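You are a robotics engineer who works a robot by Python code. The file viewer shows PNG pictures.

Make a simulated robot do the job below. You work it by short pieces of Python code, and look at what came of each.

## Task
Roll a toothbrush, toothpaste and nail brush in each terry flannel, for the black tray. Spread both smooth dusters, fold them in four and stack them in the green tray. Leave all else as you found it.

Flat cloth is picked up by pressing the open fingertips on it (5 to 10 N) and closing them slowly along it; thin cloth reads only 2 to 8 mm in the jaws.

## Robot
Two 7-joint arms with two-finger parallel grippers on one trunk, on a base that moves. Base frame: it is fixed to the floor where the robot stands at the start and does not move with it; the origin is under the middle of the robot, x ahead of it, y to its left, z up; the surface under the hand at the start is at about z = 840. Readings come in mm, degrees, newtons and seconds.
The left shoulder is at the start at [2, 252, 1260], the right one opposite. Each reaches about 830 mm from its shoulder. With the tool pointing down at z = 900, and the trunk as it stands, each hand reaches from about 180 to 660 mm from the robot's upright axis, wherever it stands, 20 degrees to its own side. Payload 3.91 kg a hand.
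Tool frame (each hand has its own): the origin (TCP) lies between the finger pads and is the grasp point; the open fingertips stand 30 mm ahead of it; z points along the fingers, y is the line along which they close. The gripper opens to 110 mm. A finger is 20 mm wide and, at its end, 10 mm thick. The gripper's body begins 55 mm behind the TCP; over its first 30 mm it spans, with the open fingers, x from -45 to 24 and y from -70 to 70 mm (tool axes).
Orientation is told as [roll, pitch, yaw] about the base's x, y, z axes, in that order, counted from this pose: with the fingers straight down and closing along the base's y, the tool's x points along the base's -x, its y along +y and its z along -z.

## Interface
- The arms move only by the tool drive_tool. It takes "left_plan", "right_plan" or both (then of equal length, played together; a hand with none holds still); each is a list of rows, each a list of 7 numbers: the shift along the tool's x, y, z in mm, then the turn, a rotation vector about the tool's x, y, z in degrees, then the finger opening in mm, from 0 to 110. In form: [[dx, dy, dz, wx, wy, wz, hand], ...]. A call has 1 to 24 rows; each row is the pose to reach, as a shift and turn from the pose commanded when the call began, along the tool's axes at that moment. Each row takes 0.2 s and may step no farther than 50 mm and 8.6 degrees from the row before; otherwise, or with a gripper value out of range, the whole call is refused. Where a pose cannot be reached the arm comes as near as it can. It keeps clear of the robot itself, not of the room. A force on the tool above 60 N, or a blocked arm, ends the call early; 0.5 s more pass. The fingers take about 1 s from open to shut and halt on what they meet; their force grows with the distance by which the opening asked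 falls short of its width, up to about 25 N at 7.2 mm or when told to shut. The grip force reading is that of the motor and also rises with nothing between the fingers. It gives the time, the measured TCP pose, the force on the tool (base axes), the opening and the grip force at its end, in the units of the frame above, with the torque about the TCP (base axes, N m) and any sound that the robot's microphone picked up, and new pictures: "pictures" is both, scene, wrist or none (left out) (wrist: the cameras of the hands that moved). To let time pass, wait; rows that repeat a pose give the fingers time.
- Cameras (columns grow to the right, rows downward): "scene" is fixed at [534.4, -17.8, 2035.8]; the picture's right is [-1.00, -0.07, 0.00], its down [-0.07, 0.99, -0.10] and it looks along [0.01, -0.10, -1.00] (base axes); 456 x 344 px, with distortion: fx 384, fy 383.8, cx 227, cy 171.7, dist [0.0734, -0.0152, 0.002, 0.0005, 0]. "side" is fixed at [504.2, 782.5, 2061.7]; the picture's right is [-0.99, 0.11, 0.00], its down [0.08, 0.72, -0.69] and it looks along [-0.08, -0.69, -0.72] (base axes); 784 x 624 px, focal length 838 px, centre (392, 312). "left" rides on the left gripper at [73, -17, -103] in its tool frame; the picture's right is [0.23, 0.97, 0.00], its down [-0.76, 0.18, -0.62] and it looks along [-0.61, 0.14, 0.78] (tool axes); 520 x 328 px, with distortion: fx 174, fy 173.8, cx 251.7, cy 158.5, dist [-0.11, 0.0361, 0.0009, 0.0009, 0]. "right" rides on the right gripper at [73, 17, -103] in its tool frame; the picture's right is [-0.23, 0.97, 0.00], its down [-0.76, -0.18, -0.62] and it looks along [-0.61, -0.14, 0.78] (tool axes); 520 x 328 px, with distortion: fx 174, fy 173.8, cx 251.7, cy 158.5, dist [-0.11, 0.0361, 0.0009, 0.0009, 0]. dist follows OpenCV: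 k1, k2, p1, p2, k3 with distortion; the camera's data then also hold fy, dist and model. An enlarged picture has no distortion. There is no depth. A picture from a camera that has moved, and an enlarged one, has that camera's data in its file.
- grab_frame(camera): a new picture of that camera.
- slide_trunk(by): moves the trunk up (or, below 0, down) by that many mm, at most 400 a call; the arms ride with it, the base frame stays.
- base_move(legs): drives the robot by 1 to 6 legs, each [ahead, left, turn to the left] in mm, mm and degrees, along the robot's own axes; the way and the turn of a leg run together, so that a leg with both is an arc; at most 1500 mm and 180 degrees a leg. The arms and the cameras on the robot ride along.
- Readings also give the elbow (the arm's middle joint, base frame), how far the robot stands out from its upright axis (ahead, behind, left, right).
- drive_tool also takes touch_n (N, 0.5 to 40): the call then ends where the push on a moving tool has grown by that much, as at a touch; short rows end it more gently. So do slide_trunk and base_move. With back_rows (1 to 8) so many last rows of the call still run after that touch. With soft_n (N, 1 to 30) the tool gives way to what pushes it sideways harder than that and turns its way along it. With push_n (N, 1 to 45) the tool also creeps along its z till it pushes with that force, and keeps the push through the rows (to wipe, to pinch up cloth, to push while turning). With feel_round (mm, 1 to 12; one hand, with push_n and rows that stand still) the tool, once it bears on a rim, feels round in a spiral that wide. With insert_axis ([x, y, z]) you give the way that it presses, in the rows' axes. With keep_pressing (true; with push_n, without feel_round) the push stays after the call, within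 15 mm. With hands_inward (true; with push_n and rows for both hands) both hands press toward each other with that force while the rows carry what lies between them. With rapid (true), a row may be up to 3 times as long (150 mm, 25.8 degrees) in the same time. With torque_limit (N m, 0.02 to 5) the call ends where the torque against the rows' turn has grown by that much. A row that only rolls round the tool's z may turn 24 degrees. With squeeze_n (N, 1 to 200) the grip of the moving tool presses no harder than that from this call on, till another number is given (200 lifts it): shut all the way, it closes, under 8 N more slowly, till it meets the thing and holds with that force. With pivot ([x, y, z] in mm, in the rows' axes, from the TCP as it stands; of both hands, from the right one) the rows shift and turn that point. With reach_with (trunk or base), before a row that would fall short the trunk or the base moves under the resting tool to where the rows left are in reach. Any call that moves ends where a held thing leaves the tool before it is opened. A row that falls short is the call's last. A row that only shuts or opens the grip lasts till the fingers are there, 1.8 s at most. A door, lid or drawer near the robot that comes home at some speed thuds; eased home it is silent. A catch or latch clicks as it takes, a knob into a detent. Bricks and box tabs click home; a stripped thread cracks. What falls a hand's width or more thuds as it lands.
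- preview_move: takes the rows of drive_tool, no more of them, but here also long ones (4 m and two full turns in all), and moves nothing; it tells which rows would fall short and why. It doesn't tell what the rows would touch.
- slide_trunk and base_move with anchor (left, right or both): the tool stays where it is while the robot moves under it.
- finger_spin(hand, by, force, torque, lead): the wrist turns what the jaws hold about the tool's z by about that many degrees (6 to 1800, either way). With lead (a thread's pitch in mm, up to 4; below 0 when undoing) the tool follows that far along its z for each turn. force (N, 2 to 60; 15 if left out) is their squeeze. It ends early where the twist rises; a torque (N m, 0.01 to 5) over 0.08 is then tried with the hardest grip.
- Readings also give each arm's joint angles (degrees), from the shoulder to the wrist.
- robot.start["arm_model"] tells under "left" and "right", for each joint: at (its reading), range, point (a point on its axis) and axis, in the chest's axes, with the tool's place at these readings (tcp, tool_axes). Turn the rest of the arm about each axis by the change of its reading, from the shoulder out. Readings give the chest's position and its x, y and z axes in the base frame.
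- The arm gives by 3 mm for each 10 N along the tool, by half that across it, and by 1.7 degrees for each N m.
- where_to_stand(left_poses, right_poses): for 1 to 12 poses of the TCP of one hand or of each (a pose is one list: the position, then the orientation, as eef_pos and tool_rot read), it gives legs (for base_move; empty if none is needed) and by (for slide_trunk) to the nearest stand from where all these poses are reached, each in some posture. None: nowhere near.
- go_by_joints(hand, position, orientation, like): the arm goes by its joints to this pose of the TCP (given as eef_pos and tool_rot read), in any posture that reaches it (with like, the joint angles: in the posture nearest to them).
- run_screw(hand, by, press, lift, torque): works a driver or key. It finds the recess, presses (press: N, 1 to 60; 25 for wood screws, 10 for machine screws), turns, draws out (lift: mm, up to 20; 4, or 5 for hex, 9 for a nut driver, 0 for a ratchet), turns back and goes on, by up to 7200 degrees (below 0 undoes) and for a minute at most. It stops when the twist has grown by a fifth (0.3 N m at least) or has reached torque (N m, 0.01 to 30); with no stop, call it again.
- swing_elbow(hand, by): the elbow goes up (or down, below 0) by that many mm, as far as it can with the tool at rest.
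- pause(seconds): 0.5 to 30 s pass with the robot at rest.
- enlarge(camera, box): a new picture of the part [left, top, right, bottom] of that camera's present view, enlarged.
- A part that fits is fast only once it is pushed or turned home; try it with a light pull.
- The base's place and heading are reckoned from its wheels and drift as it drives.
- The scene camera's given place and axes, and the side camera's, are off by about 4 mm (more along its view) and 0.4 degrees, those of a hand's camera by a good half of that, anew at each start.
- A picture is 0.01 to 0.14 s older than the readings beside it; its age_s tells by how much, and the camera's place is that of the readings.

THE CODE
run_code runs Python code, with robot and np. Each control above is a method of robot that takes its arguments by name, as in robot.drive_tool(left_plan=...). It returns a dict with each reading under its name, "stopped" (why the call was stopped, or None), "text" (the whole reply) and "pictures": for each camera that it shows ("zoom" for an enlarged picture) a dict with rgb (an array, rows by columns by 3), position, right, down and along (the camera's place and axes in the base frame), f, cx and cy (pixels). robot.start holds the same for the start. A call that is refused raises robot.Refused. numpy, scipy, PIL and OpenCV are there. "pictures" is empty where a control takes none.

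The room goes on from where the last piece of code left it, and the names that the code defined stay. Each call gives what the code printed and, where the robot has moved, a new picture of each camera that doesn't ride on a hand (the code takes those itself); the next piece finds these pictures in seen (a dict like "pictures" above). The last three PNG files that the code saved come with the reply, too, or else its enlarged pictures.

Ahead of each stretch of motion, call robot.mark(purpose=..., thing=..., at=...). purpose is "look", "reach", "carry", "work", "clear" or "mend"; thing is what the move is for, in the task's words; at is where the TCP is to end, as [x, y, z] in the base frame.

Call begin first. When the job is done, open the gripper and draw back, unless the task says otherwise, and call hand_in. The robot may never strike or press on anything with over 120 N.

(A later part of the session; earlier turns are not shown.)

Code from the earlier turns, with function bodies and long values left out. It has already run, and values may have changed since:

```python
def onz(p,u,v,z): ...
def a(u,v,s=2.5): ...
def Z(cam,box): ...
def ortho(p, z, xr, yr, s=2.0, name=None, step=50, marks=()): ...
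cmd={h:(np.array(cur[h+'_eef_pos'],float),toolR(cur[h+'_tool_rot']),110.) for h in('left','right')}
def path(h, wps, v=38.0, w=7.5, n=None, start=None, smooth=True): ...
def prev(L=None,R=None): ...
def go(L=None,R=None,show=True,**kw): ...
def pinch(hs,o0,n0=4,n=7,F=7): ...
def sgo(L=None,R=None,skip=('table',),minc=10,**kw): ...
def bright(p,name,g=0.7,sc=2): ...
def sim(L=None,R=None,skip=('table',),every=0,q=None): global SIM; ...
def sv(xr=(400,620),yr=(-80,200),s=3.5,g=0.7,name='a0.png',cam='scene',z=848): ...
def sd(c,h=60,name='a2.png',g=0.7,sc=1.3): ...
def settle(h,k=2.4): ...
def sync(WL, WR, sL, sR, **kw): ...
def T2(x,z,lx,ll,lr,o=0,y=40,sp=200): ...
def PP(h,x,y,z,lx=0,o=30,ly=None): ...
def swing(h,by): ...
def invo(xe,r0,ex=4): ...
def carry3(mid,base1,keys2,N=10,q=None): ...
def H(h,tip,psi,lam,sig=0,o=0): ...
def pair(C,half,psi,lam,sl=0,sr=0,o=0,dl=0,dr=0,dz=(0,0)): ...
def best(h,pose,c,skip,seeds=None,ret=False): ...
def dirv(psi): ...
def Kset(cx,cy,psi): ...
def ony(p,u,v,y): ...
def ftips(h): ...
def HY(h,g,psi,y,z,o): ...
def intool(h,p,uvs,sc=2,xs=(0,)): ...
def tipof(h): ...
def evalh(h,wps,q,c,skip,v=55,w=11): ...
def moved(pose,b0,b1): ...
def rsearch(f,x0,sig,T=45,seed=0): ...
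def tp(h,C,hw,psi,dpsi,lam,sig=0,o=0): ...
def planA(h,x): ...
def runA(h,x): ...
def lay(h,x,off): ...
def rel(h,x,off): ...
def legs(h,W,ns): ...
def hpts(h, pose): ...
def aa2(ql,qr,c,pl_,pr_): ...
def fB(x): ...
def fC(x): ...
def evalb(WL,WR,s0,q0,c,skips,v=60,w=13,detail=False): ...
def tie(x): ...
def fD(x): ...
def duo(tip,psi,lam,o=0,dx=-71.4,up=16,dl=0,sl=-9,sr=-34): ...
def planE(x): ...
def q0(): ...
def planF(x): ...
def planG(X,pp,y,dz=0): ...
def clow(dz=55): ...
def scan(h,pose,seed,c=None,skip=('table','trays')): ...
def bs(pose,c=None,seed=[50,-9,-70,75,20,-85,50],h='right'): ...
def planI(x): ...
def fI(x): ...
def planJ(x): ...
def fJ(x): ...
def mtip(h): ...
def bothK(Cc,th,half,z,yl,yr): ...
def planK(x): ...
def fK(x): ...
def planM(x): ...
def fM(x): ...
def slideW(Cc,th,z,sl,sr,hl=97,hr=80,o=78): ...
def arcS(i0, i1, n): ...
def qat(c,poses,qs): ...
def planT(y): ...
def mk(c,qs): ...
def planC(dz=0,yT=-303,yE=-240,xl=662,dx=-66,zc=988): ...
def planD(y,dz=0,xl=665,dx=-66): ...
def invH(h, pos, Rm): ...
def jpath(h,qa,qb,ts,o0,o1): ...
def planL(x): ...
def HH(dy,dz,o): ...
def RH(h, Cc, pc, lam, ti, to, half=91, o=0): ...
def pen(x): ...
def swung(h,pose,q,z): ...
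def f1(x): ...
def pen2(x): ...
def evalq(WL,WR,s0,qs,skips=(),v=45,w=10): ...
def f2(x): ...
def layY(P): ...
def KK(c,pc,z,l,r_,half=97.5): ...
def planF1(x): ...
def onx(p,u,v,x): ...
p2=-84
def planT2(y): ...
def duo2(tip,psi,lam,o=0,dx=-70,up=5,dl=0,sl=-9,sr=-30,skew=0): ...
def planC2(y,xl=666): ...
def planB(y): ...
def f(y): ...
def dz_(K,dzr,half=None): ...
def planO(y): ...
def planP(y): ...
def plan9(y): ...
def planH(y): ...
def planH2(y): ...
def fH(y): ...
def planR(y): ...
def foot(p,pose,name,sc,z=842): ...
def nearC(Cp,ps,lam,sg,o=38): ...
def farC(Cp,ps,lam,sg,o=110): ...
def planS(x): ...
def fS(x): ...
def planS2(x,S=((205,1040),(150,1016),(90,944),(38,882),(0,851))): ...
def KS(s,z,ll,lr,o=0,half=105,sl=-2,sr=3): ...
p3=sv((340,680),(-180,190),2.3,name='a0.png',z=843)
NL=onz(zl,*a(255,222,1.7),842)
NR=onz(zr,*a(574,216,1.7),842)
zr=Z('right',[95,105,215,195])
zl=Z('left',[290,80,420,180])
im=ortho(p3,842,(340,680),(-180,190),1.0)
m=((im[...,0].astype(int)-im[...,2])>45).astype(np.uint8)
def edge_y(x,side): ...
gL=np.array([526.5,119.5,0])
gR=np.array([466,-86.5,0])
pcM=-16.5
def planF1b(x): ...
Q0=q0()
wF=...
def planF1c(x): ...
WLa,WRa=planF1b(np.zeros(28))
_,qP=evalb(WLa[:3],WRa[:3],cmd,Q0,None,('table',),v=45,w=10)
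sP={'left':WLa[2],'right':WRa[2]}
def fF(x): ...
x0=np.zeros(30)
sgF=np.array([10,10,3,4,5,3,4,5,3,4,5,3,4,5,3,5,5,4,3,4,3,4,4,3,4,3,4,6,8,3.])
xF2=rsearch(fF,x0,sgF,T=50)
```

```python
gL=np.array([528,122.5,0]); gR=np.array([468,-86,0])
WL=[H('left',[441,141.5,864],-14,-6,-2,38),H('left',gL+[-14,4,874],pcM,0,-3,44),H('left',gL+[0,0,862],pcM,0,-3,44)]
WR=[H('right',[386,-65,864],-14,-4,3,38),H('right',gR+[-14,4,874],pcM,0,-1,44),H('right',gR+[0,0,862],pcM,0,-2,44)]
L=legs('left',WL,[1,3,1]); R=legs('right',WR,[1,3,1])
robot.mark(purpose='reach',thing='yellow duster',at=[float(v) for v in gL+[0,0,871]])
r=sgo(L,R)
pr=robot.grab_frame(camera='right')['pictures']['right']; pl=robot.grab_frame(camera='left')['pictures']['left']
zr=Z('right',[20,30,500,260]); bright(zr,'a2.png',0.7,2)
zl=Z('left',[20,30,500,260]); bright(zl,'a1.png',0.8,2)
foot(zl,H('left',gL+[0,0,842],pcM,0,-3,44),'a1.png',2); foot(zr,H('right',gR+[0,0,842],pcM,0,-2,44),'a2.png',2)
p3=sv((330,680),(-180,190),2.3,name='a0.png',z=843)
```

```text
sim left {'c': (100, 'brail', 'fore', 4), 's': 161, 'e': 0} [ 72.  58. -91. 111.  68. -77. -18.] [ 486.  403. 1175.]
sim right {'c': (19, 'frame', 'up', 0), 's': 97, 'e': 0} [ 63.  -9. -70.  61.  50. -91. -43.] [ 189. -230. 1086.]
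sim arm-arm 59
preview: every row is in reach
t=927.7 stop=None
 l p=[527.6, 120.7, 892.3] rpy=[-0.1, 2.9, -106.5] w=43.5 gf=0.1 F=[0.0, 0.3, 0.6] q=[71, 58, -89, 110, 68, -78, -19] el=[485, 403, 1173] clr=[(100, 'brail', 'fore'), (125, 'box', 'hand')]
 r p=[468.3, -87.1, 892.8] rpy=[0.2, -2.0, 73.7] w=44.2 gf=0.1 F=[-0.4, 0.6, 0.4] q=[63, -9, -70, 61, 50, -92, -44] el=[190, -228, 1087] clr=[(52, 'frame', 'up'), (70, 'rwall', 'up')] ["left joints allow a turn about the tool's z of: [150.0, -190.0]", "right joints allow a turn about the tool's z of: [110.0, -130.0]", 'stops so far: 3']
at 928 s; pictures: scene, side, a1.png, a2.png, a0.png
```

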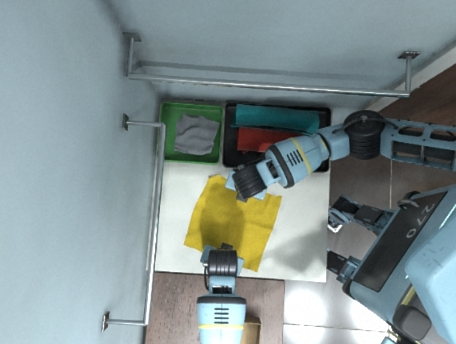

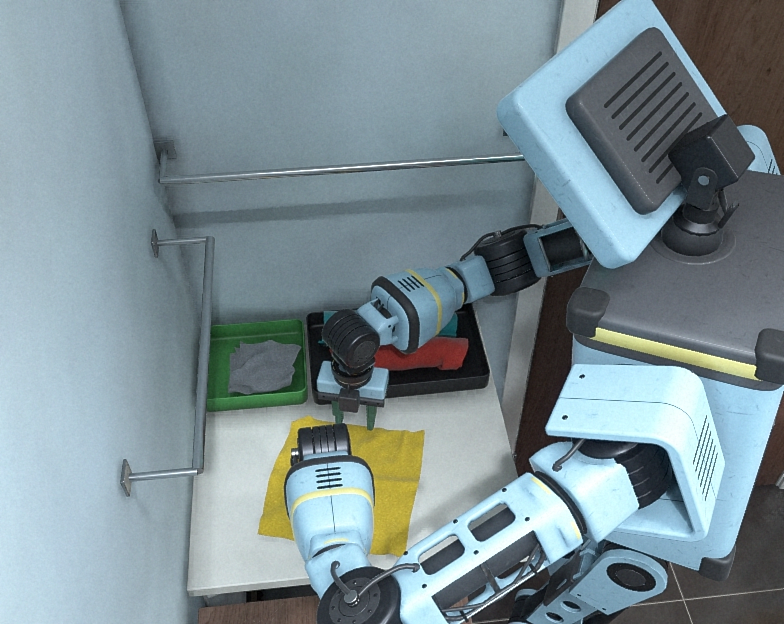

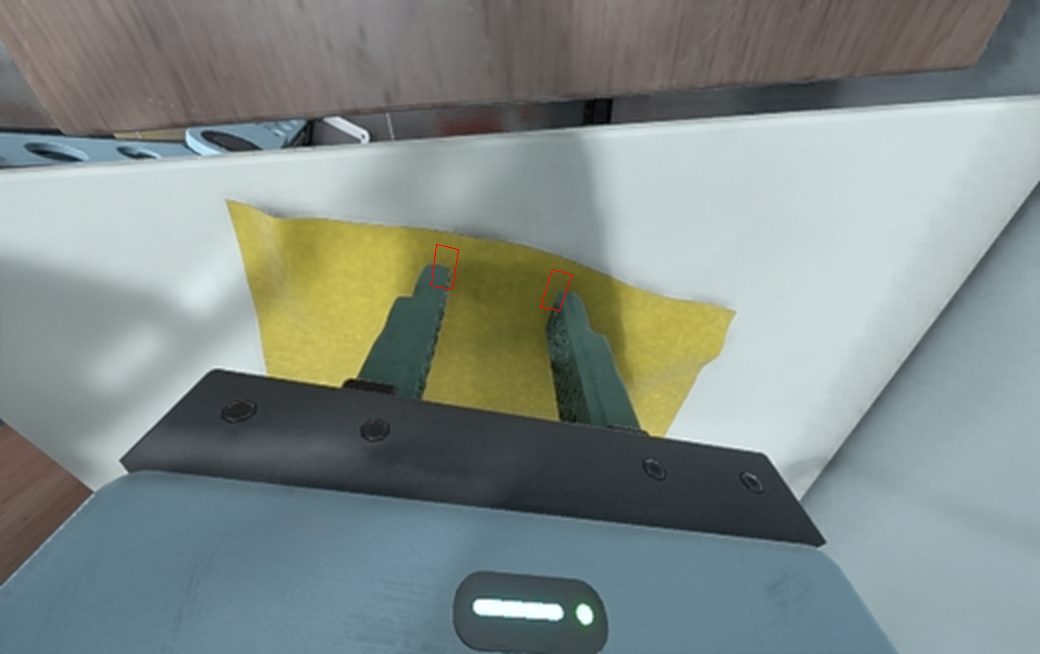

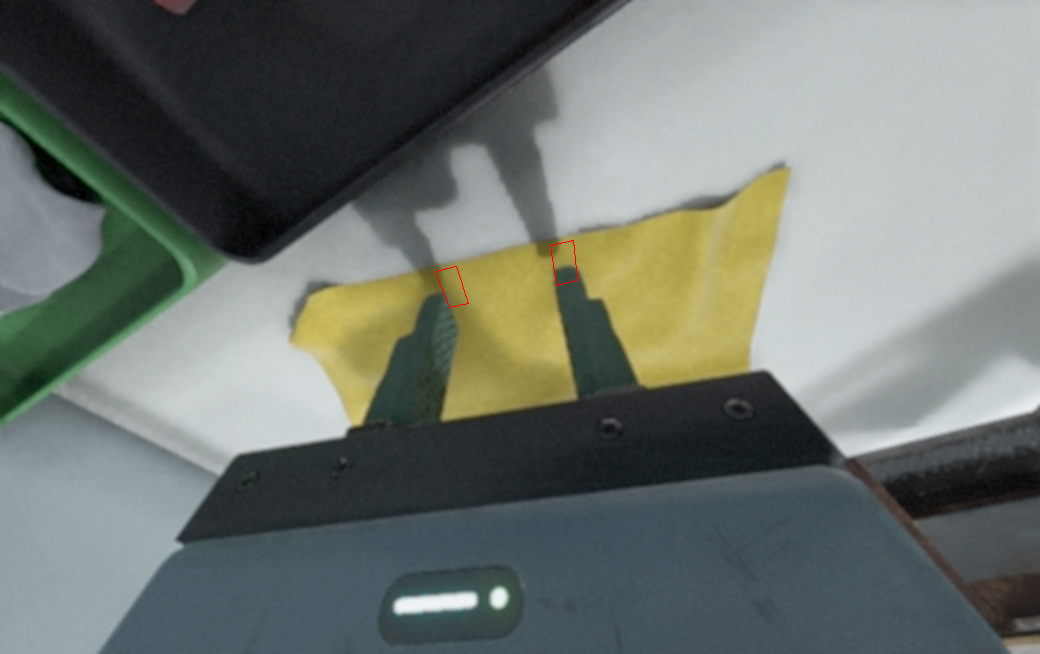

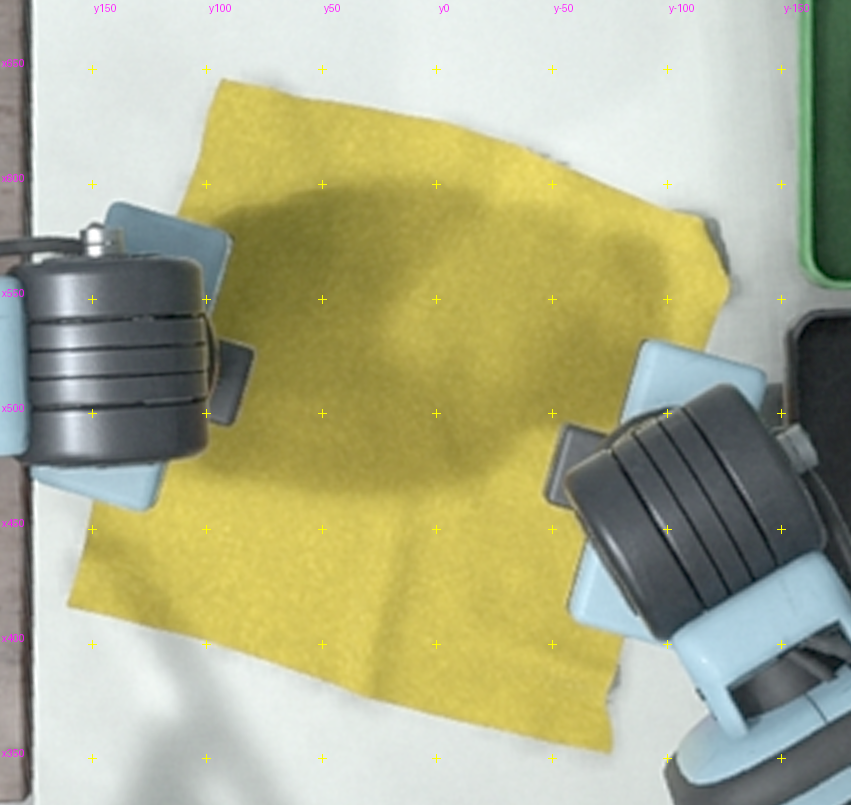

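```python
EL=np.array([onz(zl,*a(u,v,2),z) for u,v,z in [(226,200,842),(275,217,846),(330,219,842),(400,225,842),(470,236,842),(520,245,842),(580,265,842),(640,291,842),(690,301,842),(736,311,842)]])
ER=np.array([onz(zr,*a(u,v,2),z) for u,v,z in [(790,167,843),(750,183,844),(715,208,850),(670,211,843),(600,230,843),(520,246,842),(440,266,842),(380,281,842),(330,287,845),(308,295,850)]])
for E,extra in((EL,0),(ER,27)):
    s=np.r_[0,np.cumsum(np.linalg.norm(np.diff(E,axis=0),axis=1))]; T=s[-1]+extra
    print(E.round().tolist(),round(T), [round(np.interp(T/2,s,E[:,k]),1) for k in(0,1)])
```

```text
[[417.0, 165.0, 842.0], [437.0, 158.0, 846.0], [457.0, 155.0, 842.0], [486.0, 151.0, 842.0], [515.0, 144.0, 842.0], [537.0, 139.0, 842.0], [565.0, 128.0, 842.0], [595.0, 112.0, 842.0], [620.0, 105.0, 842.0], [645.0, 98.0, 842.0]] 240 [np.float64(533.2), np.float64(139.7)]
[[350.0, -73.0, 843.0], [365.0, -75.0, 844.0], [381.0, -75.0, 850.0], [395.0, -79.0, 843.0], [423.0, -86.0, 843.0], [456.0, -96.0, 842.0], [492.0, -106.0, 842.0], [522.0, -114.0, 842.0], [542.0, -124.0, 845.0], [550.0, -127.0, 850.0]] 240 [np.float64(464.1), np.float64(-98.6)]
at 928 s; pictures: none, as the robot has not moved
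```

```python
gL=np.array([528.5,124,0]); gR=np.array([468.8,-82.8,0])
L=path('left',[H('left',gL+[0,0,846],pcM,0,-3,44)],n=2); R=path('right',[H('right',gR+[0,0,847],pcM,0,-2,44)],n=2)
robot.mark(purpose='reach',thing='yellow duster',at=[float(v) for v in gL+[0,0,871]])
r=go(L,R,show=False)
r=pinch(['left','right'],44,n0=4,n=8,F=8); settle('left'); settle('right'); print(mtip('left'),mtip('right'))
zr=Z('right',[60,50,460,230]); bright(zr,'a2.png',0.7,2)
zl=Z('left',[60,50,460,230]); bright(zl,'a1.png',0.8,2)
```

```text
t=932.5 stop=None
 l p=[528.3, 121.2, 870.8] rpy=[0.2, 2.8, -106.5] w=2.0 gf=15.3 F=[0.1, 0.1, 9.5] q=[69, 58, -90, 108, 66, -75, -19] el=[483, 401, 1163] clr=[(109, 'box', 'hand'), (110, 'brail', 'fore')]
 r p=[468.6, -83.4, 871.2] rpy=[-0.1, -1.8, 73.3] w=2.0 gf=15.4 F=[-0.6, -0.5, 6.2] q=[62, -10, -71, 58, 48, -89, -44] el=[188, -219, 1081] clr=[(61, 'frame', 'up'), (62, 'black', 'hand')] ["left joints allow a turn about the tool's z of: [150.0, -200.0]", "right joints allow a turn about the tool's z of: [90.0, -130.0]", 'stops so far: 3']
[528.81662715 122.57539318 840.83599843] [468.92093739 -82.51246958 841.21484886]
at 933 s; pictures: scene, side, a2.png, a1.png
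```

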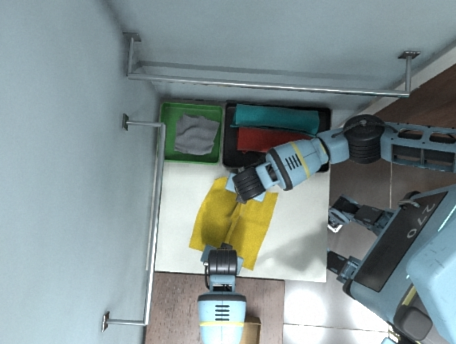

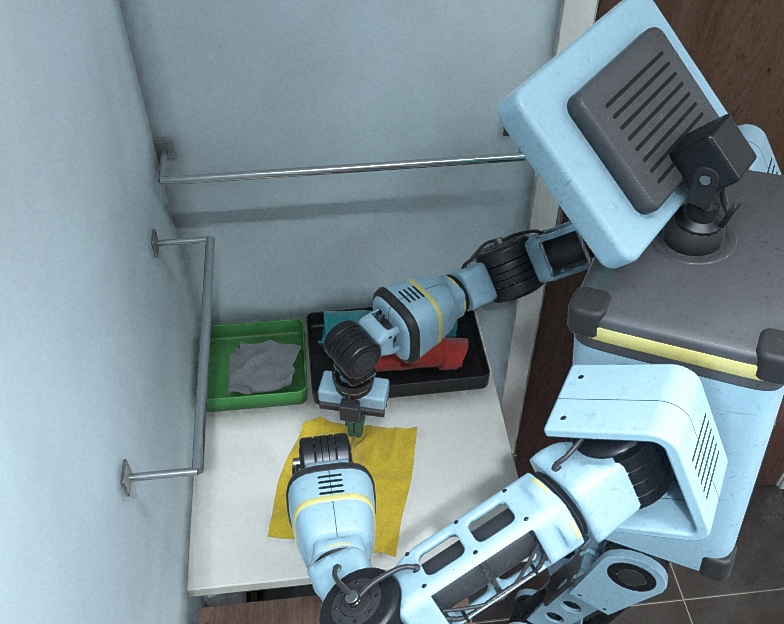

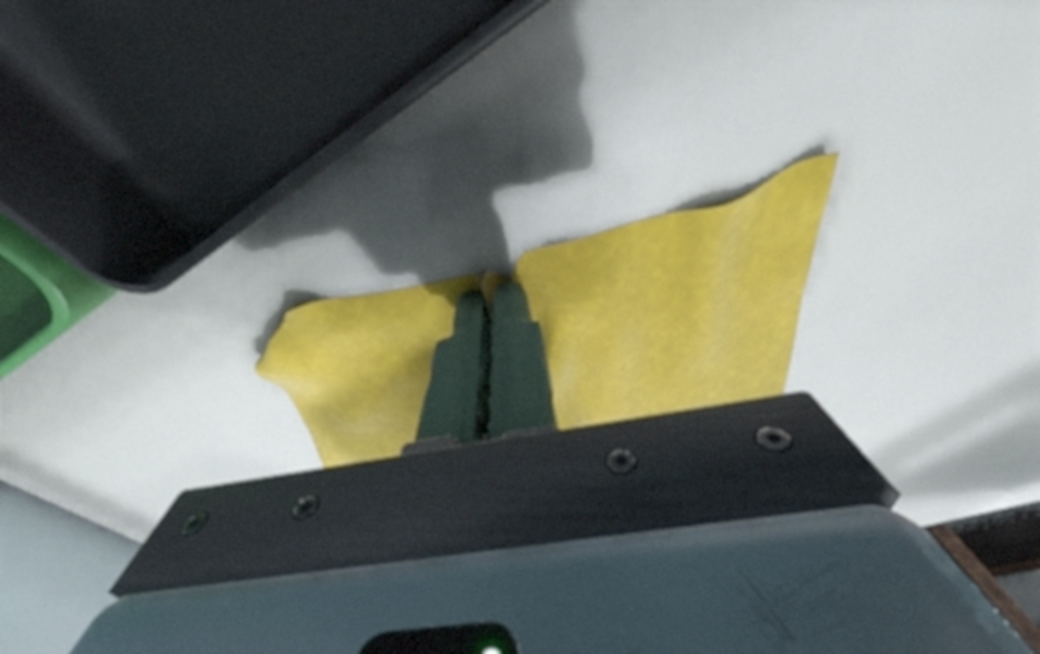

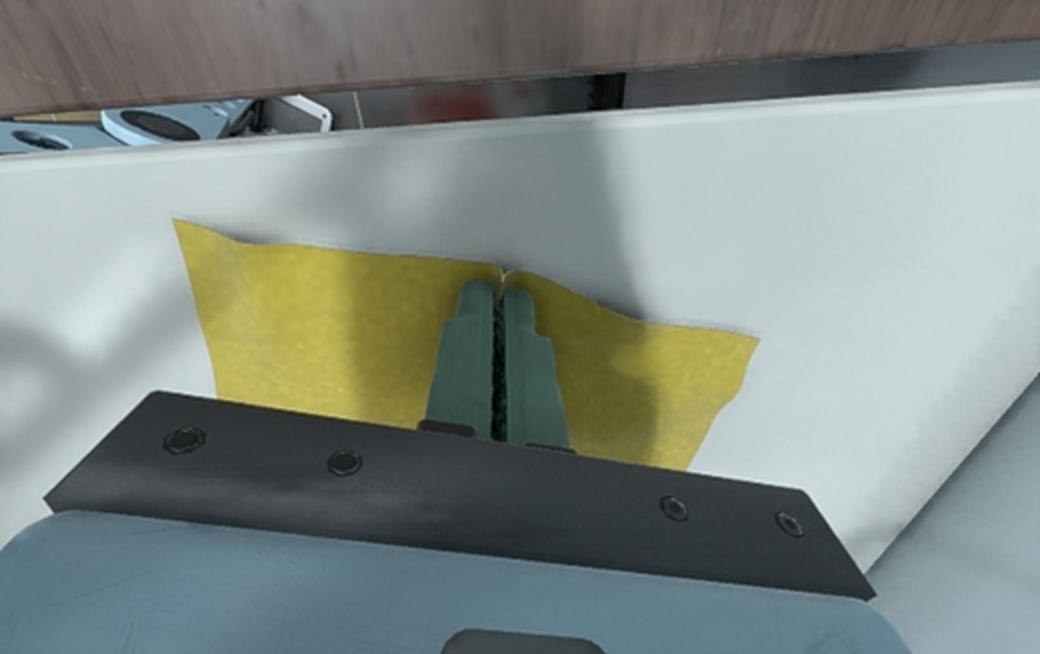

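```python
xF3=xF2.copy(); xF3[26]=10; xF3[20]=3; xF3[19]=-2; xF3[21]=2
WL,WR=planF1c(xF3)
o,q=evalb(WL,WR,cmd,q0(),None,('table',),v=45,w=10,detail=True)
L,R=sync(WL[:3],WR[:3],cmd['left'],cmd['right'],v=22,w=6); print(len(L), [round(float(np.linalg.norm((l[0]+l[1]@[0,0,30])-(r_[0]+r_[1]@[0,0,30])))) for l,r_ in zip(L,R)])
robot.mark(purpose='work',thing='yellow duster',at=[float(v) for v in WL[2][0]])
r=sgo(L,R)
zr=Z('right',[170,50,400,210]); bright(zr,'a2.png',0.7,1.8)
zl=Z('left',[120,50,350,210]); bright(zl,'a1.png',0.8,1.8)
p=sd([595,20,900],h=130,name='a0.png',g=0.8,sc=1.0)
```

```text
0 (54, 'err') (31, 'frame up') 116 [74, 60, -87, 116, 67, -82, -15] [63, -5, -68, 74, 49, -94, -39] [180, -254, 1087]
1 (54, 'err') (29, 'frame up') 104 [80, 63, -84, 120, 69, -87, -11] [70, -6, -71, 77, 44, -92, -43] [198, -257, 1121]
2 (54, 'err') (31, 'frame up') 96 [77, 63, -87, 123, 45, -87, 5] [69, -7, -74, 72, 30, -73, -41] [198, -247, 1114]
3 (54, 'err') (35, 'frame up') 95 [75, 63, -89, 124, 42, -86, 8] [67, -6, -75, 73, 30, -73, -41] [191, -250, 1103]
4 (54, 'err') (29, 'frame up') 94 [72, 62, -90, 129, 39, -88, 13] [66, -5, -75, 77, 36, -81, -42] [185, -256, 1097]
5 (51, 'jl') (31, 'frame up') 96 [65, 59, -95, 131, 32, -88, 19] [62, -4, -76, 75, 41, -86, -43] [174, -252, 1078]
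6 (47, 'jl') (25, 'frame up') 100 [62, 57, -97, 132, 28, -89, 22] [59, -2, -78, 80, 40, -87, -41] [160, -260, 1063]
7 (40, 'jl') (21, 'frame up') 100 [62, 57, -97, 133, 31, -89, 23] [59, -1, -77, 82, 42, -90, -40] [156, -264, 1061]
12 [213, 213, 213, 212, 212, 212, 212, 212, 211, 211, 211, 211]
sim left {'c': (81, 'brail', 'fore', 7), 's': 227, 'e': 0.3} [ 77.  63. -87. 123.  45. -87.   5.] [ 482.  423. 1202.]
sim right {'c': (24, 'frame', 'up', 6), 's': 95, 'e': 0} [ 69.  -7. -74.  72.  30. -73. -41.] [ 198. -247. 1114.]
sim arm-arm 58
preview: every row is in reach
t=935.4 stop=None
 l p=[587.0, 123.5, 991.1] rpy=[29.5, 2.1, -91.0] w=2.0 gf=15.1 F=[0.0, -0.3, 0.0] q=[77, 63, -86, 123, 45, -87, 4] el=[482, 424, 1202] clr=[(98, 'brail', 'fore'), (143, 'bwall', 'hand')]
 r p=[564.5, -85.0, 988.0] rpy=[-37.0, 0.5, 84.0] w=2.0 gf=15.3 F=[-0.4, 0.4, 0.3] q=[69, -7, -74, 72, 30, -73, -42] el=[198, -247, 1112] clr=[(34, 'frame', 'up'), (51, 'rwall', 'up')] ["left joints allow a turn about the tool's z of: [190.0, -250.0]", "right joints allow a turn about the tool's z of: [80.0, -160.0]", 'stops so far: 3']
at 936 s; pictures: scene, side, a2.png, a1.png, a0.png
```

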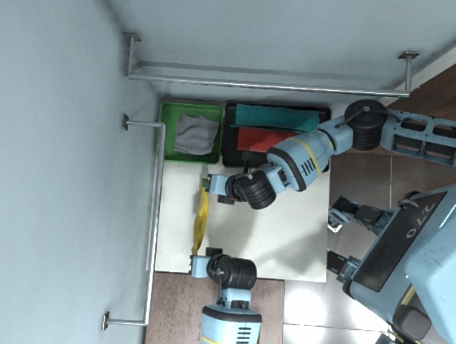

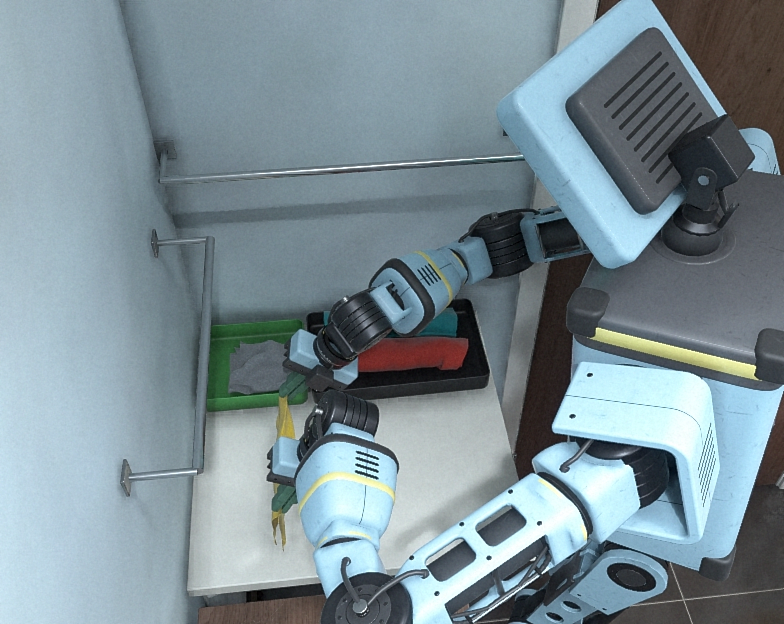

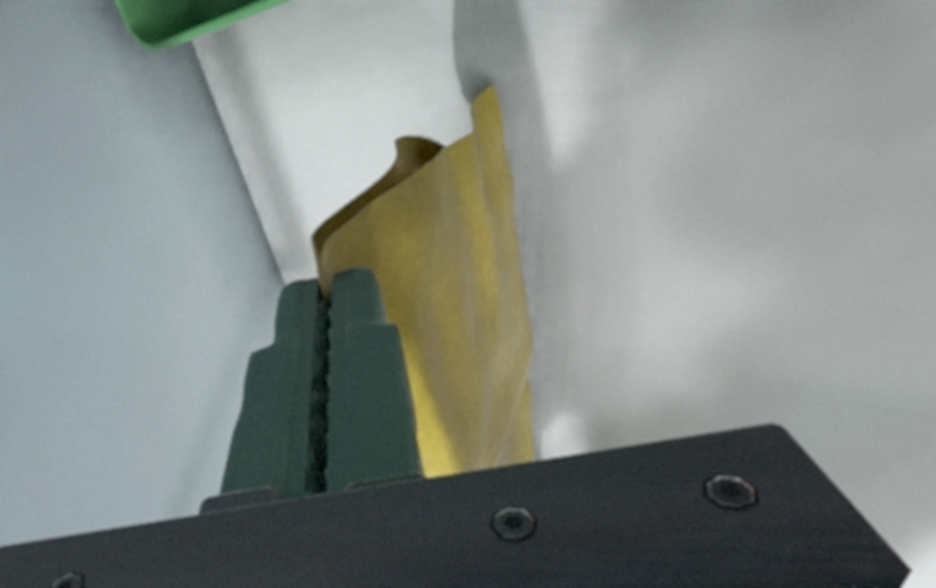

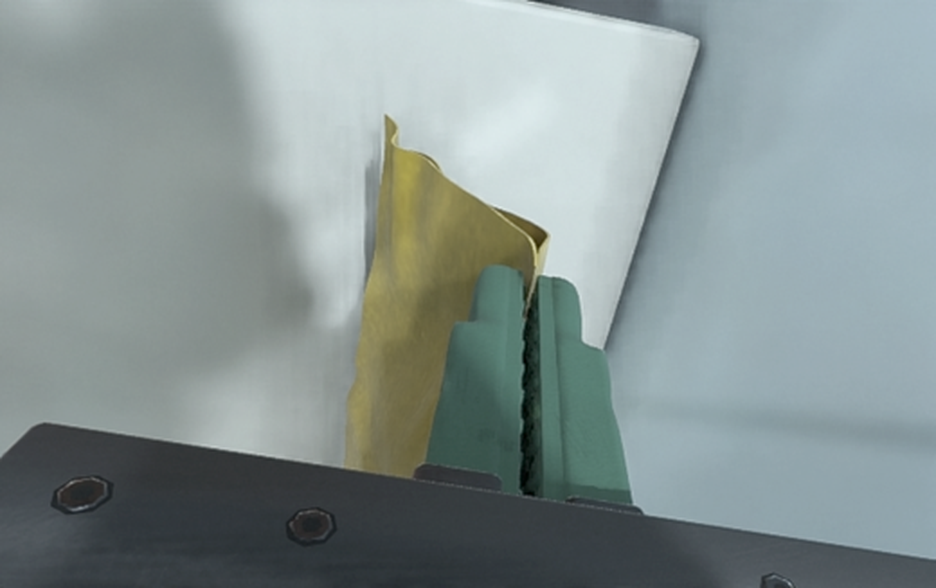

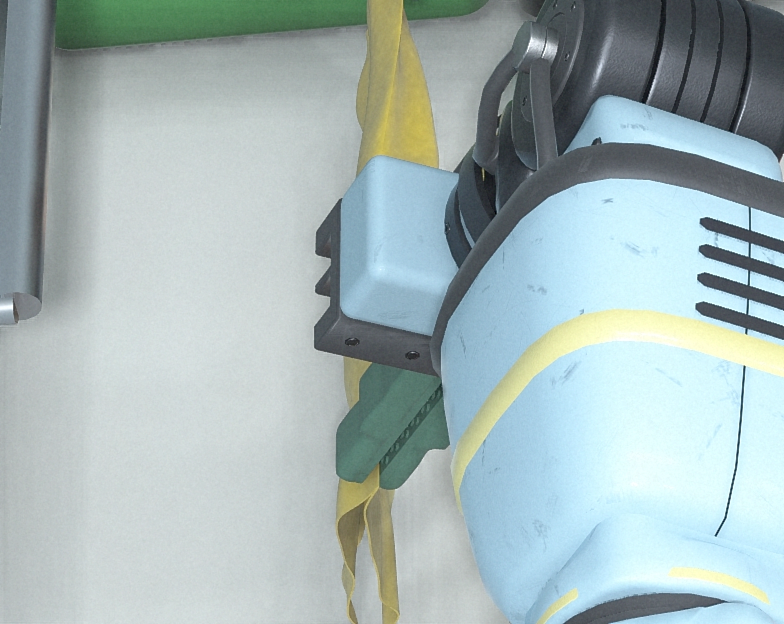

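```python
zr=Z('right',[235,60,335,140]); bright(zr,'a2.png',0.55,1.8)
p=sd([588,-95,880],h=45,name='a0.png',g=0.8,sc=1.0)
p3=sv((540,650),(-140,150),3.5,name='a1.png',z=880)
print(mtip('left'),mtip('right'))
```

```text
[601.78715517 124.19882681 965.00686521] [582.43369175 -87.09513826 964.04184699]
at 937 s; pictures: a2.png, a0.png, a1.png
```

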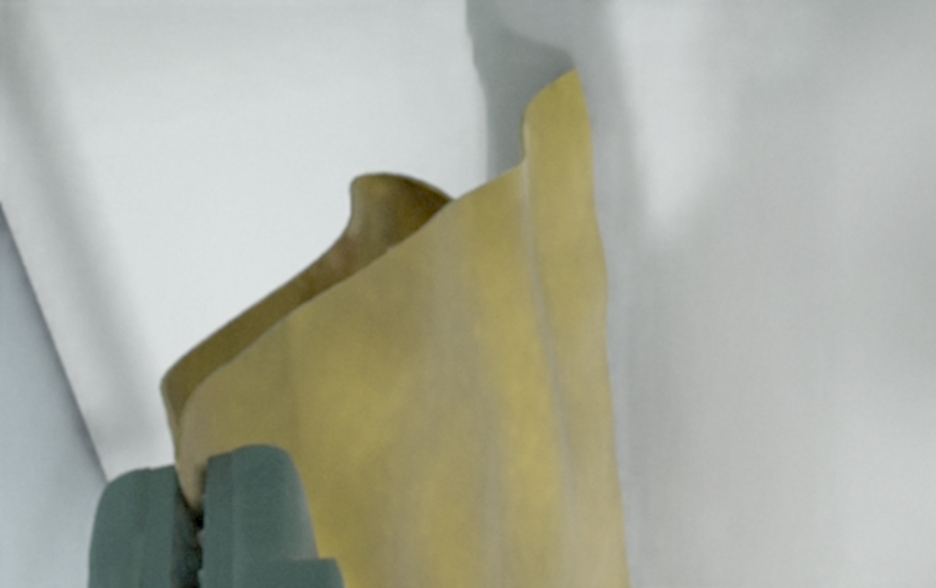

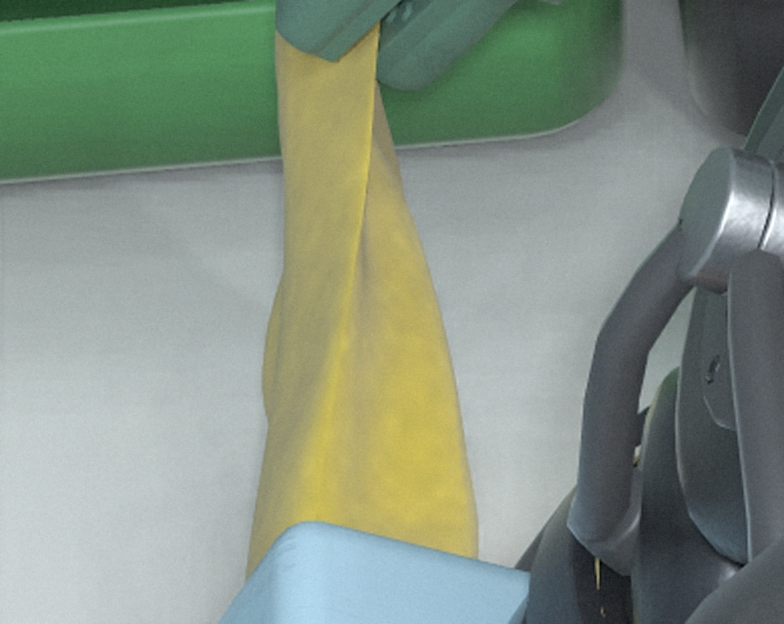

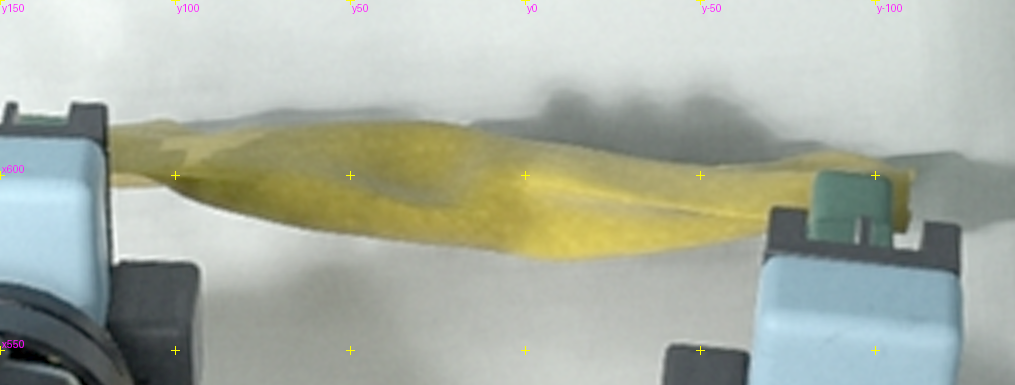

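```python
L,R=sync(WL[3:7],WR[3:7],cmd['left'],cmd['right'],v=18,w=6); print(len(L))
robot.mark(purpose='work',thing='yellow duster',at=[float(v) for v in WL[6][0]])
r=sgo(L,R)
zr=Z('right',[90,50,350,210]); bright(zr,'a2.png',0.7,1.8)
zl=Z('left',[180,50,440,210]); bright(zl,'a1.png',0.8,1.8)
p3=sv((400,620),(-130,190),2.8,name='a0.png',z=845)
```

```text
11
sim left {'c': (95, 'box', 'hand', 10), 's': 126, 'e': 0} [ 62.  57. -97. 132.  28. -89.  22.] [ 471.  408. 1139.]
sim right {'c': (20, 'frame', 'up', 10), 's': 103, 'e': 0.2} [ 59.  -2. -77.  80.  40. -87. -41.] [ 159. -260. 1060.]
sim arm-arm 56
preview: every row is in reach
t=939.4 stop=None
 l p=[456.5, 133.3, 880.6] rpy=[24.6, 3.2, -93.0] w=2.0 gf=14.7 F=[0.3, -0.1, 0.2] q=[62, 58, -96, 132, 29, -89, 22] el=[471, 409, 1140] clr=[(95, 'box', 'hand'), (125, 'counter', 'hand')]
 r p=[442.7, -76.5, 882.1] rpy=[-12.8, 0.9, 83.9] w=2.0 gf=14.7 F=[-0.3, 0.6, 0.4] q=[59, -1, -78, 80, 40, -87, -41] el=[160, -261, 1062] clr=[(19, 'frame', 'up'), (37, 'rwall', 'up')] ["left joints allow a turn about the tool's z of: [220.0, -240.0]", "right joints allow a turn about the tool's z of: [120.0, -150.0]", 'stops so far: 3']
at 939 s; pictures: scene, side, a2.png, a1.png, a0.png
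```

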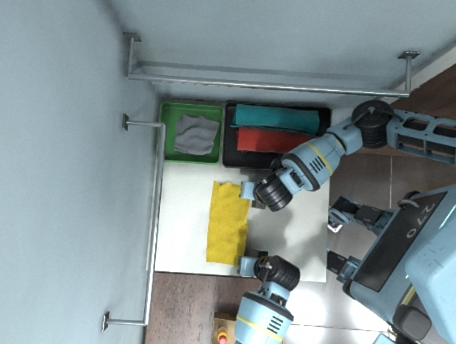

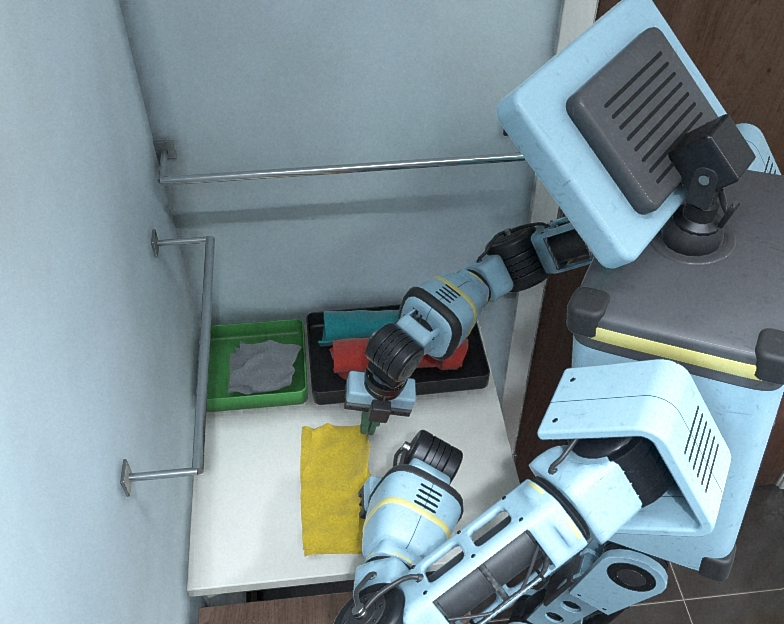

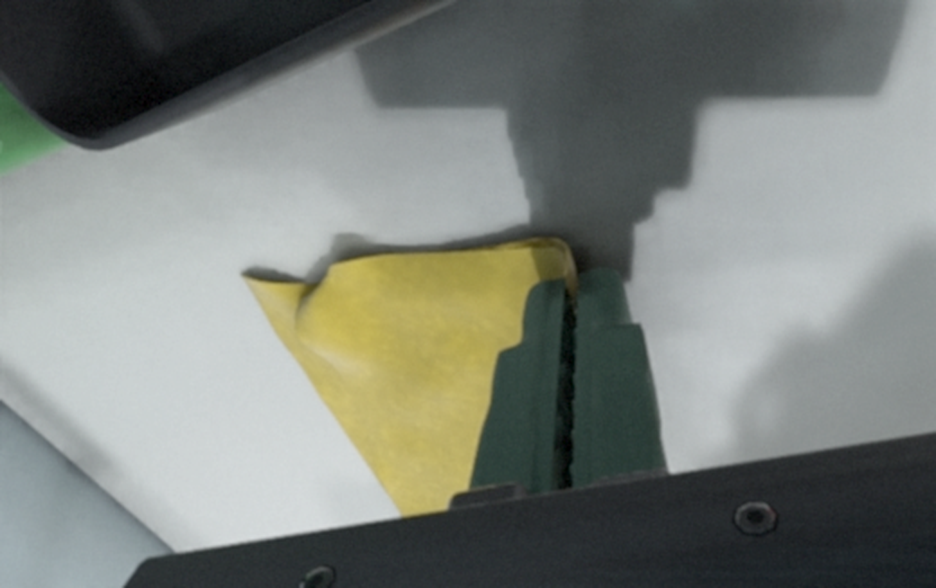

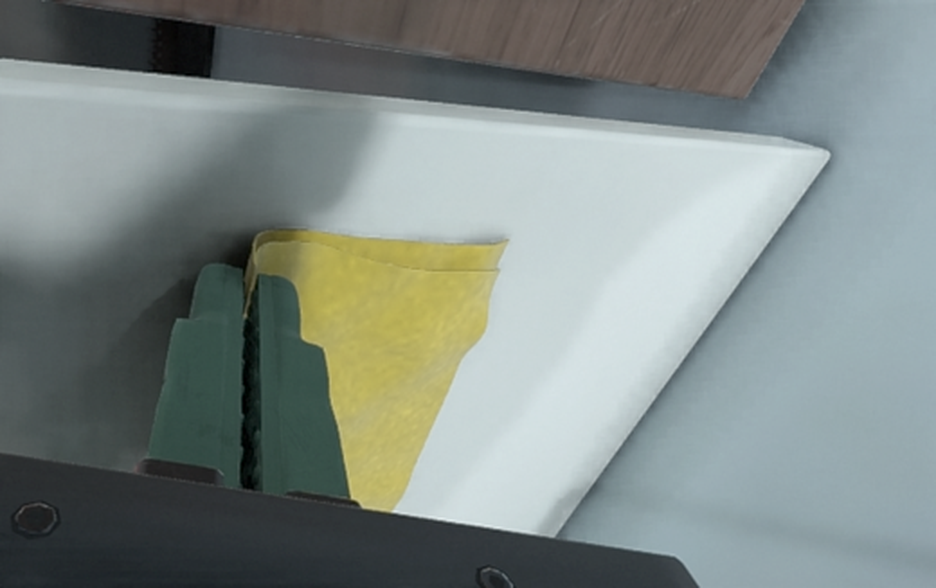

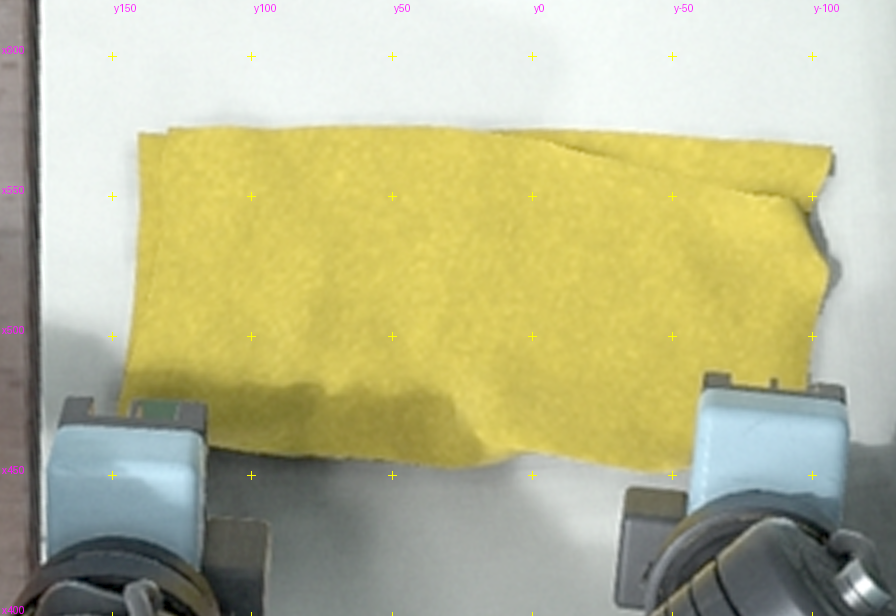

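```python
p2=-93; O2=70
cl,cr=cmd['left'],cmd['right']; dR=dirv(-4)
def planT3(y):
    WL=[(cl[0],cl[1],14),(cl[0]-dR*17+[0,0,2],cl[1],24),H('left',[470+y[17],118,888],-8+y[18],-16+y[19],-4,35),H('left',[535+y[0],70+y[1],905+y[2]],-48+y[3],-4+y[4],-6+y[5],55),H('left',[540,21,884],p2,0,-8,O2)]
    WR=[(cr[0],cr[1],14),(cr[0]-dR*17+[0,0,2],cr[1],24),H('right',[440+y[12],-68+y[13],886],-12+y[14],-10+y[15],-1+y[16],35),H('right',[455+y[6],-20+y[7],905+y[8]],-45+y[9],-5+y[10],-14+y[11],55),H('right',[466,22,886],p2,0,-28,O2)]
    return WL,WR
Q0=q0()
o,q=evalb(*planT3(np.zeros(20)),cmd,Q0,None,('table',),v=45,w=10,detail=True)
def fT(y):
    o,q=evalb(*planT3(y),cmd,Q0,None,('table',),v=70,w=14)
    m=np.minimum(o[2:],30)
    return m.min()+0.1*m.mean()-0.002*(y**2).sum()
yT3=rsearch(fT,np.zeros(20),[8,8,8,6,5,4,8,8,8,6,5,4,6,6,5,4,4,8,5,5],T=40); print(yT3.round(1))
o,q=evalb(*planT3(yT3),cmd,Q0,None,('table',),v=45,w=10,detail=True)
```

```text
0 (47, 'jl') (24, 'frame up') 100 [62, 57, -97, 132, 28, -89, 22] [59, -1, -78, 80, 40, -87, -41] [160, -261, 1062]
1 (37, 'jl') (15, 'frame up') 100 [61, 57, -97, 134, 27, -91, 24] [58, 1, -78, 85, 40, -89, -39] [152, -270, 1057]
2 (47, 'jl') (26, 'frame up') 77 [68, 58, -92, 132, 46, -88, 13] [60, -2, -74, 83, 43, -93, -35] [165, -259, 1068]
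3 (54, 'err') (33, 'frame up') 53 [79, 53, -92, 113, 66, -81, -42] [54, -8, -66, 83, 38, -93, -6] [162, -222, 1047]
4 (52, 'err') (24, 'j2') 37 [81, 45, -97, 105, 66, -76, -85] [49, -11, -74, 85, 17, -87, 50] [150, -190, 1026]
evals 265 score 28.8
[ -2.3   0.4 -13.5  -1.6   1.5  -2.4  -4.6  -4.   -1.7   7.   -7.4   0.5
   4.2   8.2  -1.2   1.4   3.8  -7.6  -6.2  -5.5]
0 (47, 'jl') (24, 'frame up') 100 [62, 57, -97, 132, 28, -89, 22] [59, -1, -78, 80, 40, -87, -41] [160, -261, 1062]
1 (37, 'jl') (15, 'frame up') 100 [61, 57, -97, 134, 27, -91, 24] [58, 1, -78, 85, 40, -89, -39] [152, -270, 1057]
2 (31, 'jl') (30, 'frame up') 71 [67, 59, -95, 136, 36, -89, 12] [61, -6, -75, 78, 42, -96, -33] [179, -239, 1076]
3 (51, 'jl') (46, 'frame up') 43 [79, 51, -95, 111, 65, -81, -42] [54, -5, -70, 88, 34, -92, -10] [156, -234, 1045]
4 (53, 'err') (24, 'j2') 35 [83, 44, -99, 105, 66, -75, -85] [49, -11, -75, 85, 17, -87, 50] [151, -190, 1026]
at 939 s; pictures: none, as the robot has not moved
```

```python
WL,WR=planT3(yT3)
WR[1]=(cr[0]-dR*13+[0,2,2],cr[1],24)
L=legs('left',WL,[1,2,2,6,6]); R=legs('right',WR,[1,2,2,6,6])
robot.mark(purpose='clear',thing='yellow duster',at=[float(v) for v in WL[2][0]])
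sim(L,R); print(prev(L,R))
r=go(L[:3],R[:3],show=False)
zr=Z('right',[90,50,350,210]); bright(zr,'a2.png',0.7,1.8)
zl=Z('left',[180,50,440,210]); bright(zl,'a1.png',0.8,1.8)
p3=sv((400,620),(-130,190),2.8,name='a0.png',z=845)
```

```text
sim left {'c': (90, 'brail', 'fore', 16), 's': 109, 'e': 0.2} [ 82.  44. -99. 105.  66. -75. -85.] [ 513.  318. 1190.]
sim right {'c': (13, 'frame', 'up', 2), 's': 49, 'e': 0.1} [ 49. -11. -75.  85.  17. -87.  50.] [ 151. -190. 1026.]
sim arm-arm 4
preview: every row is in reach
every row is in reach
at 941 s; pictures: scene, side, a2.png, a1.png, a0.png
```

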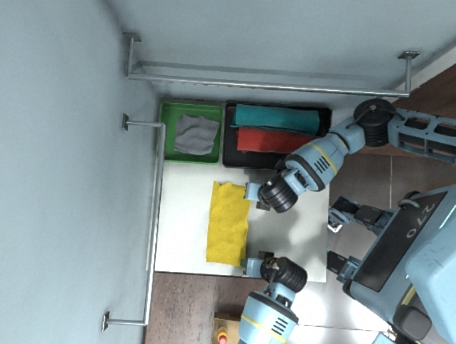

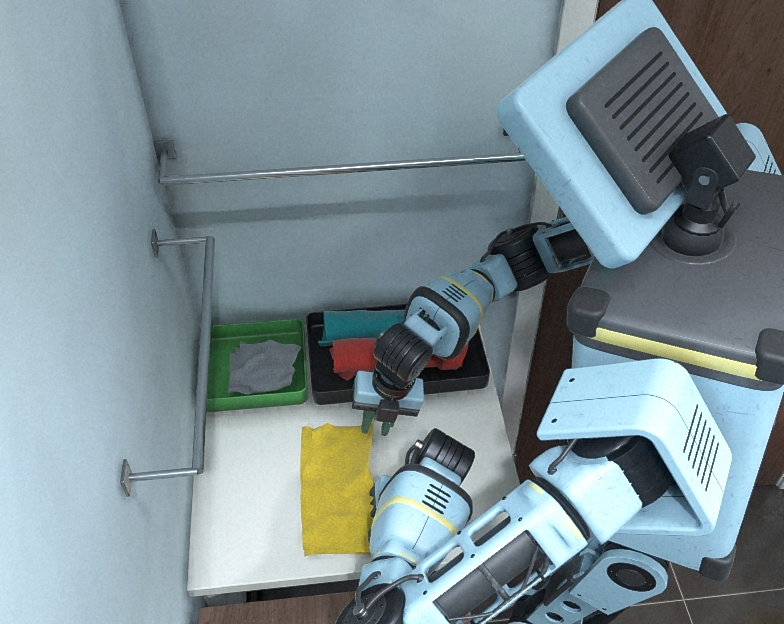

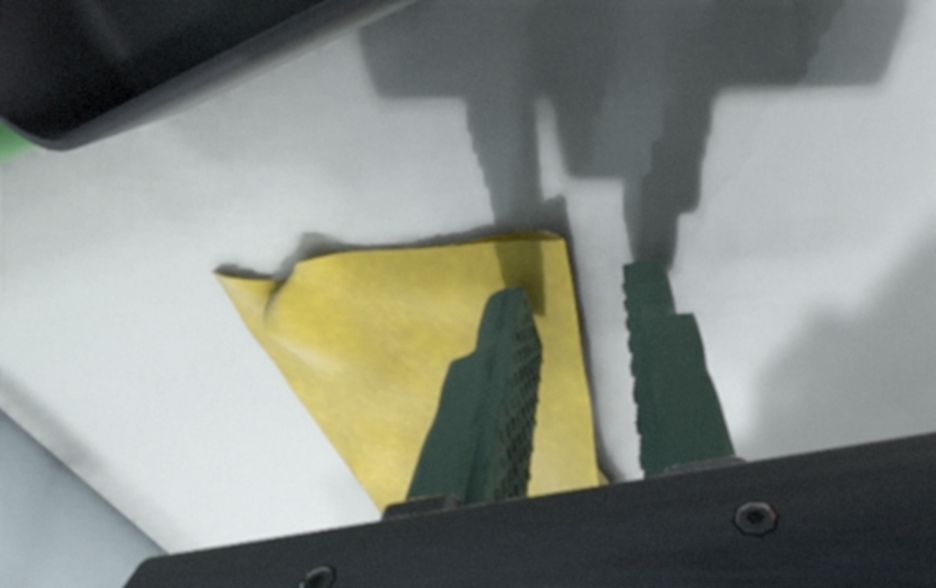

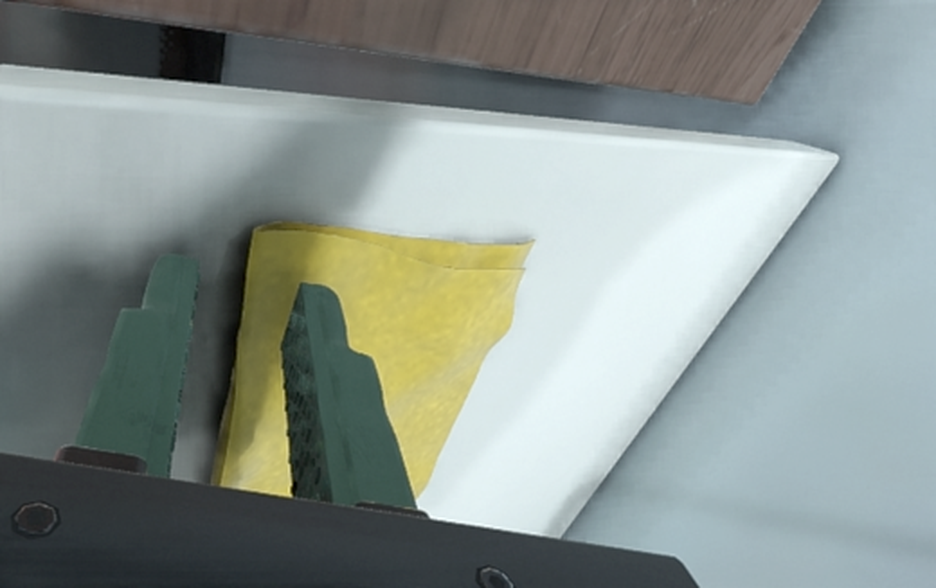

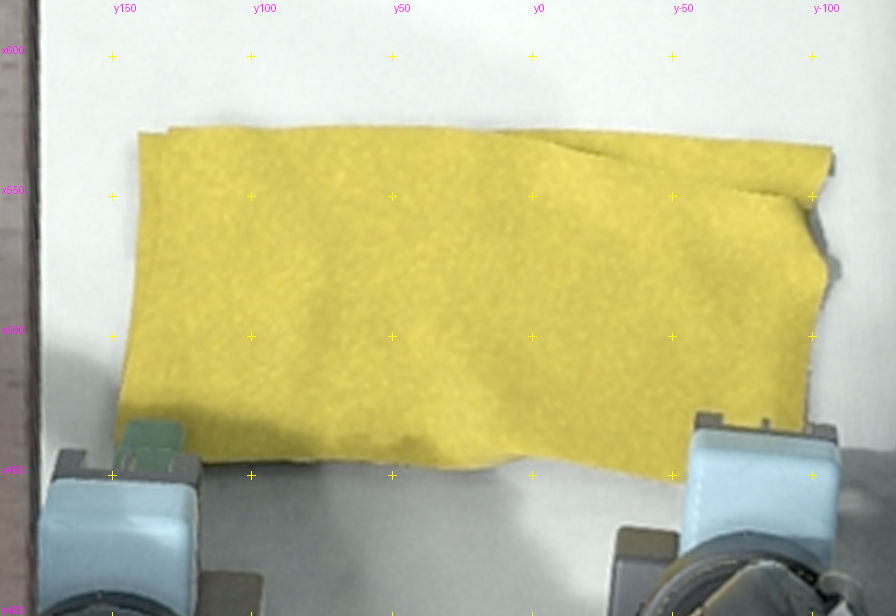

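```python
WL[4]=H('left',[542,22,884],p2,0,-8,O2)
L=legs('left',WL[2:],[2,6,6]); R=legs('right',WR[2:],[2,6,6])
robot.mark(purpose='reach',thing='yellow duster',at=[540,21,873])
r=sgo(L,R)
zr=Z('right',[20,0,500,280]); bright(zr,'a2.png',0.7,2)
zl=Z('left',[20,0,500,280]); bright(zl,'a1.png',0.8,2)
foot(zl,H('left',[540,21,843],p2,0,-8,O2),'a1.png',2,z=844); foot(zr,H('right',[466,22,846],p2,0,-28,O2),'a2.png',2,z=844)
p3=sv((400,620),(-130,190),2.8,name='a0.png',z=845)
```

```text
sim left {'c': (89, 'brail', 'fore', 13), 's': 117, 'e': 0.1} [ 82.  45. -98. 105.  66. -75. -85.] [ 512.  319. 1190.]
sim right {'c': (27, 'frame', 'up', 0), 's': 49, 'e': 0} [ 49. -11. -74.  85.  17. -87.  50.] [ 150. -190. 1026.]
sim arm-arm 4
preview: every row is in reach
Traceback (most recent call last):
  File "code536", line 4, in <module>
    r=sgo(L,R)
  File "code39", line 34, in sgo
    return go(L,R,**kw)
  File "code20", line 40, in go
    r=robot.drive_tool(**args,**kw); upd(r,show and (i1==n or r['stopped'] is not None))
Refused: row 9 steps farther than a row can; nothing moved
at 941 s; pictures: scene, side
```

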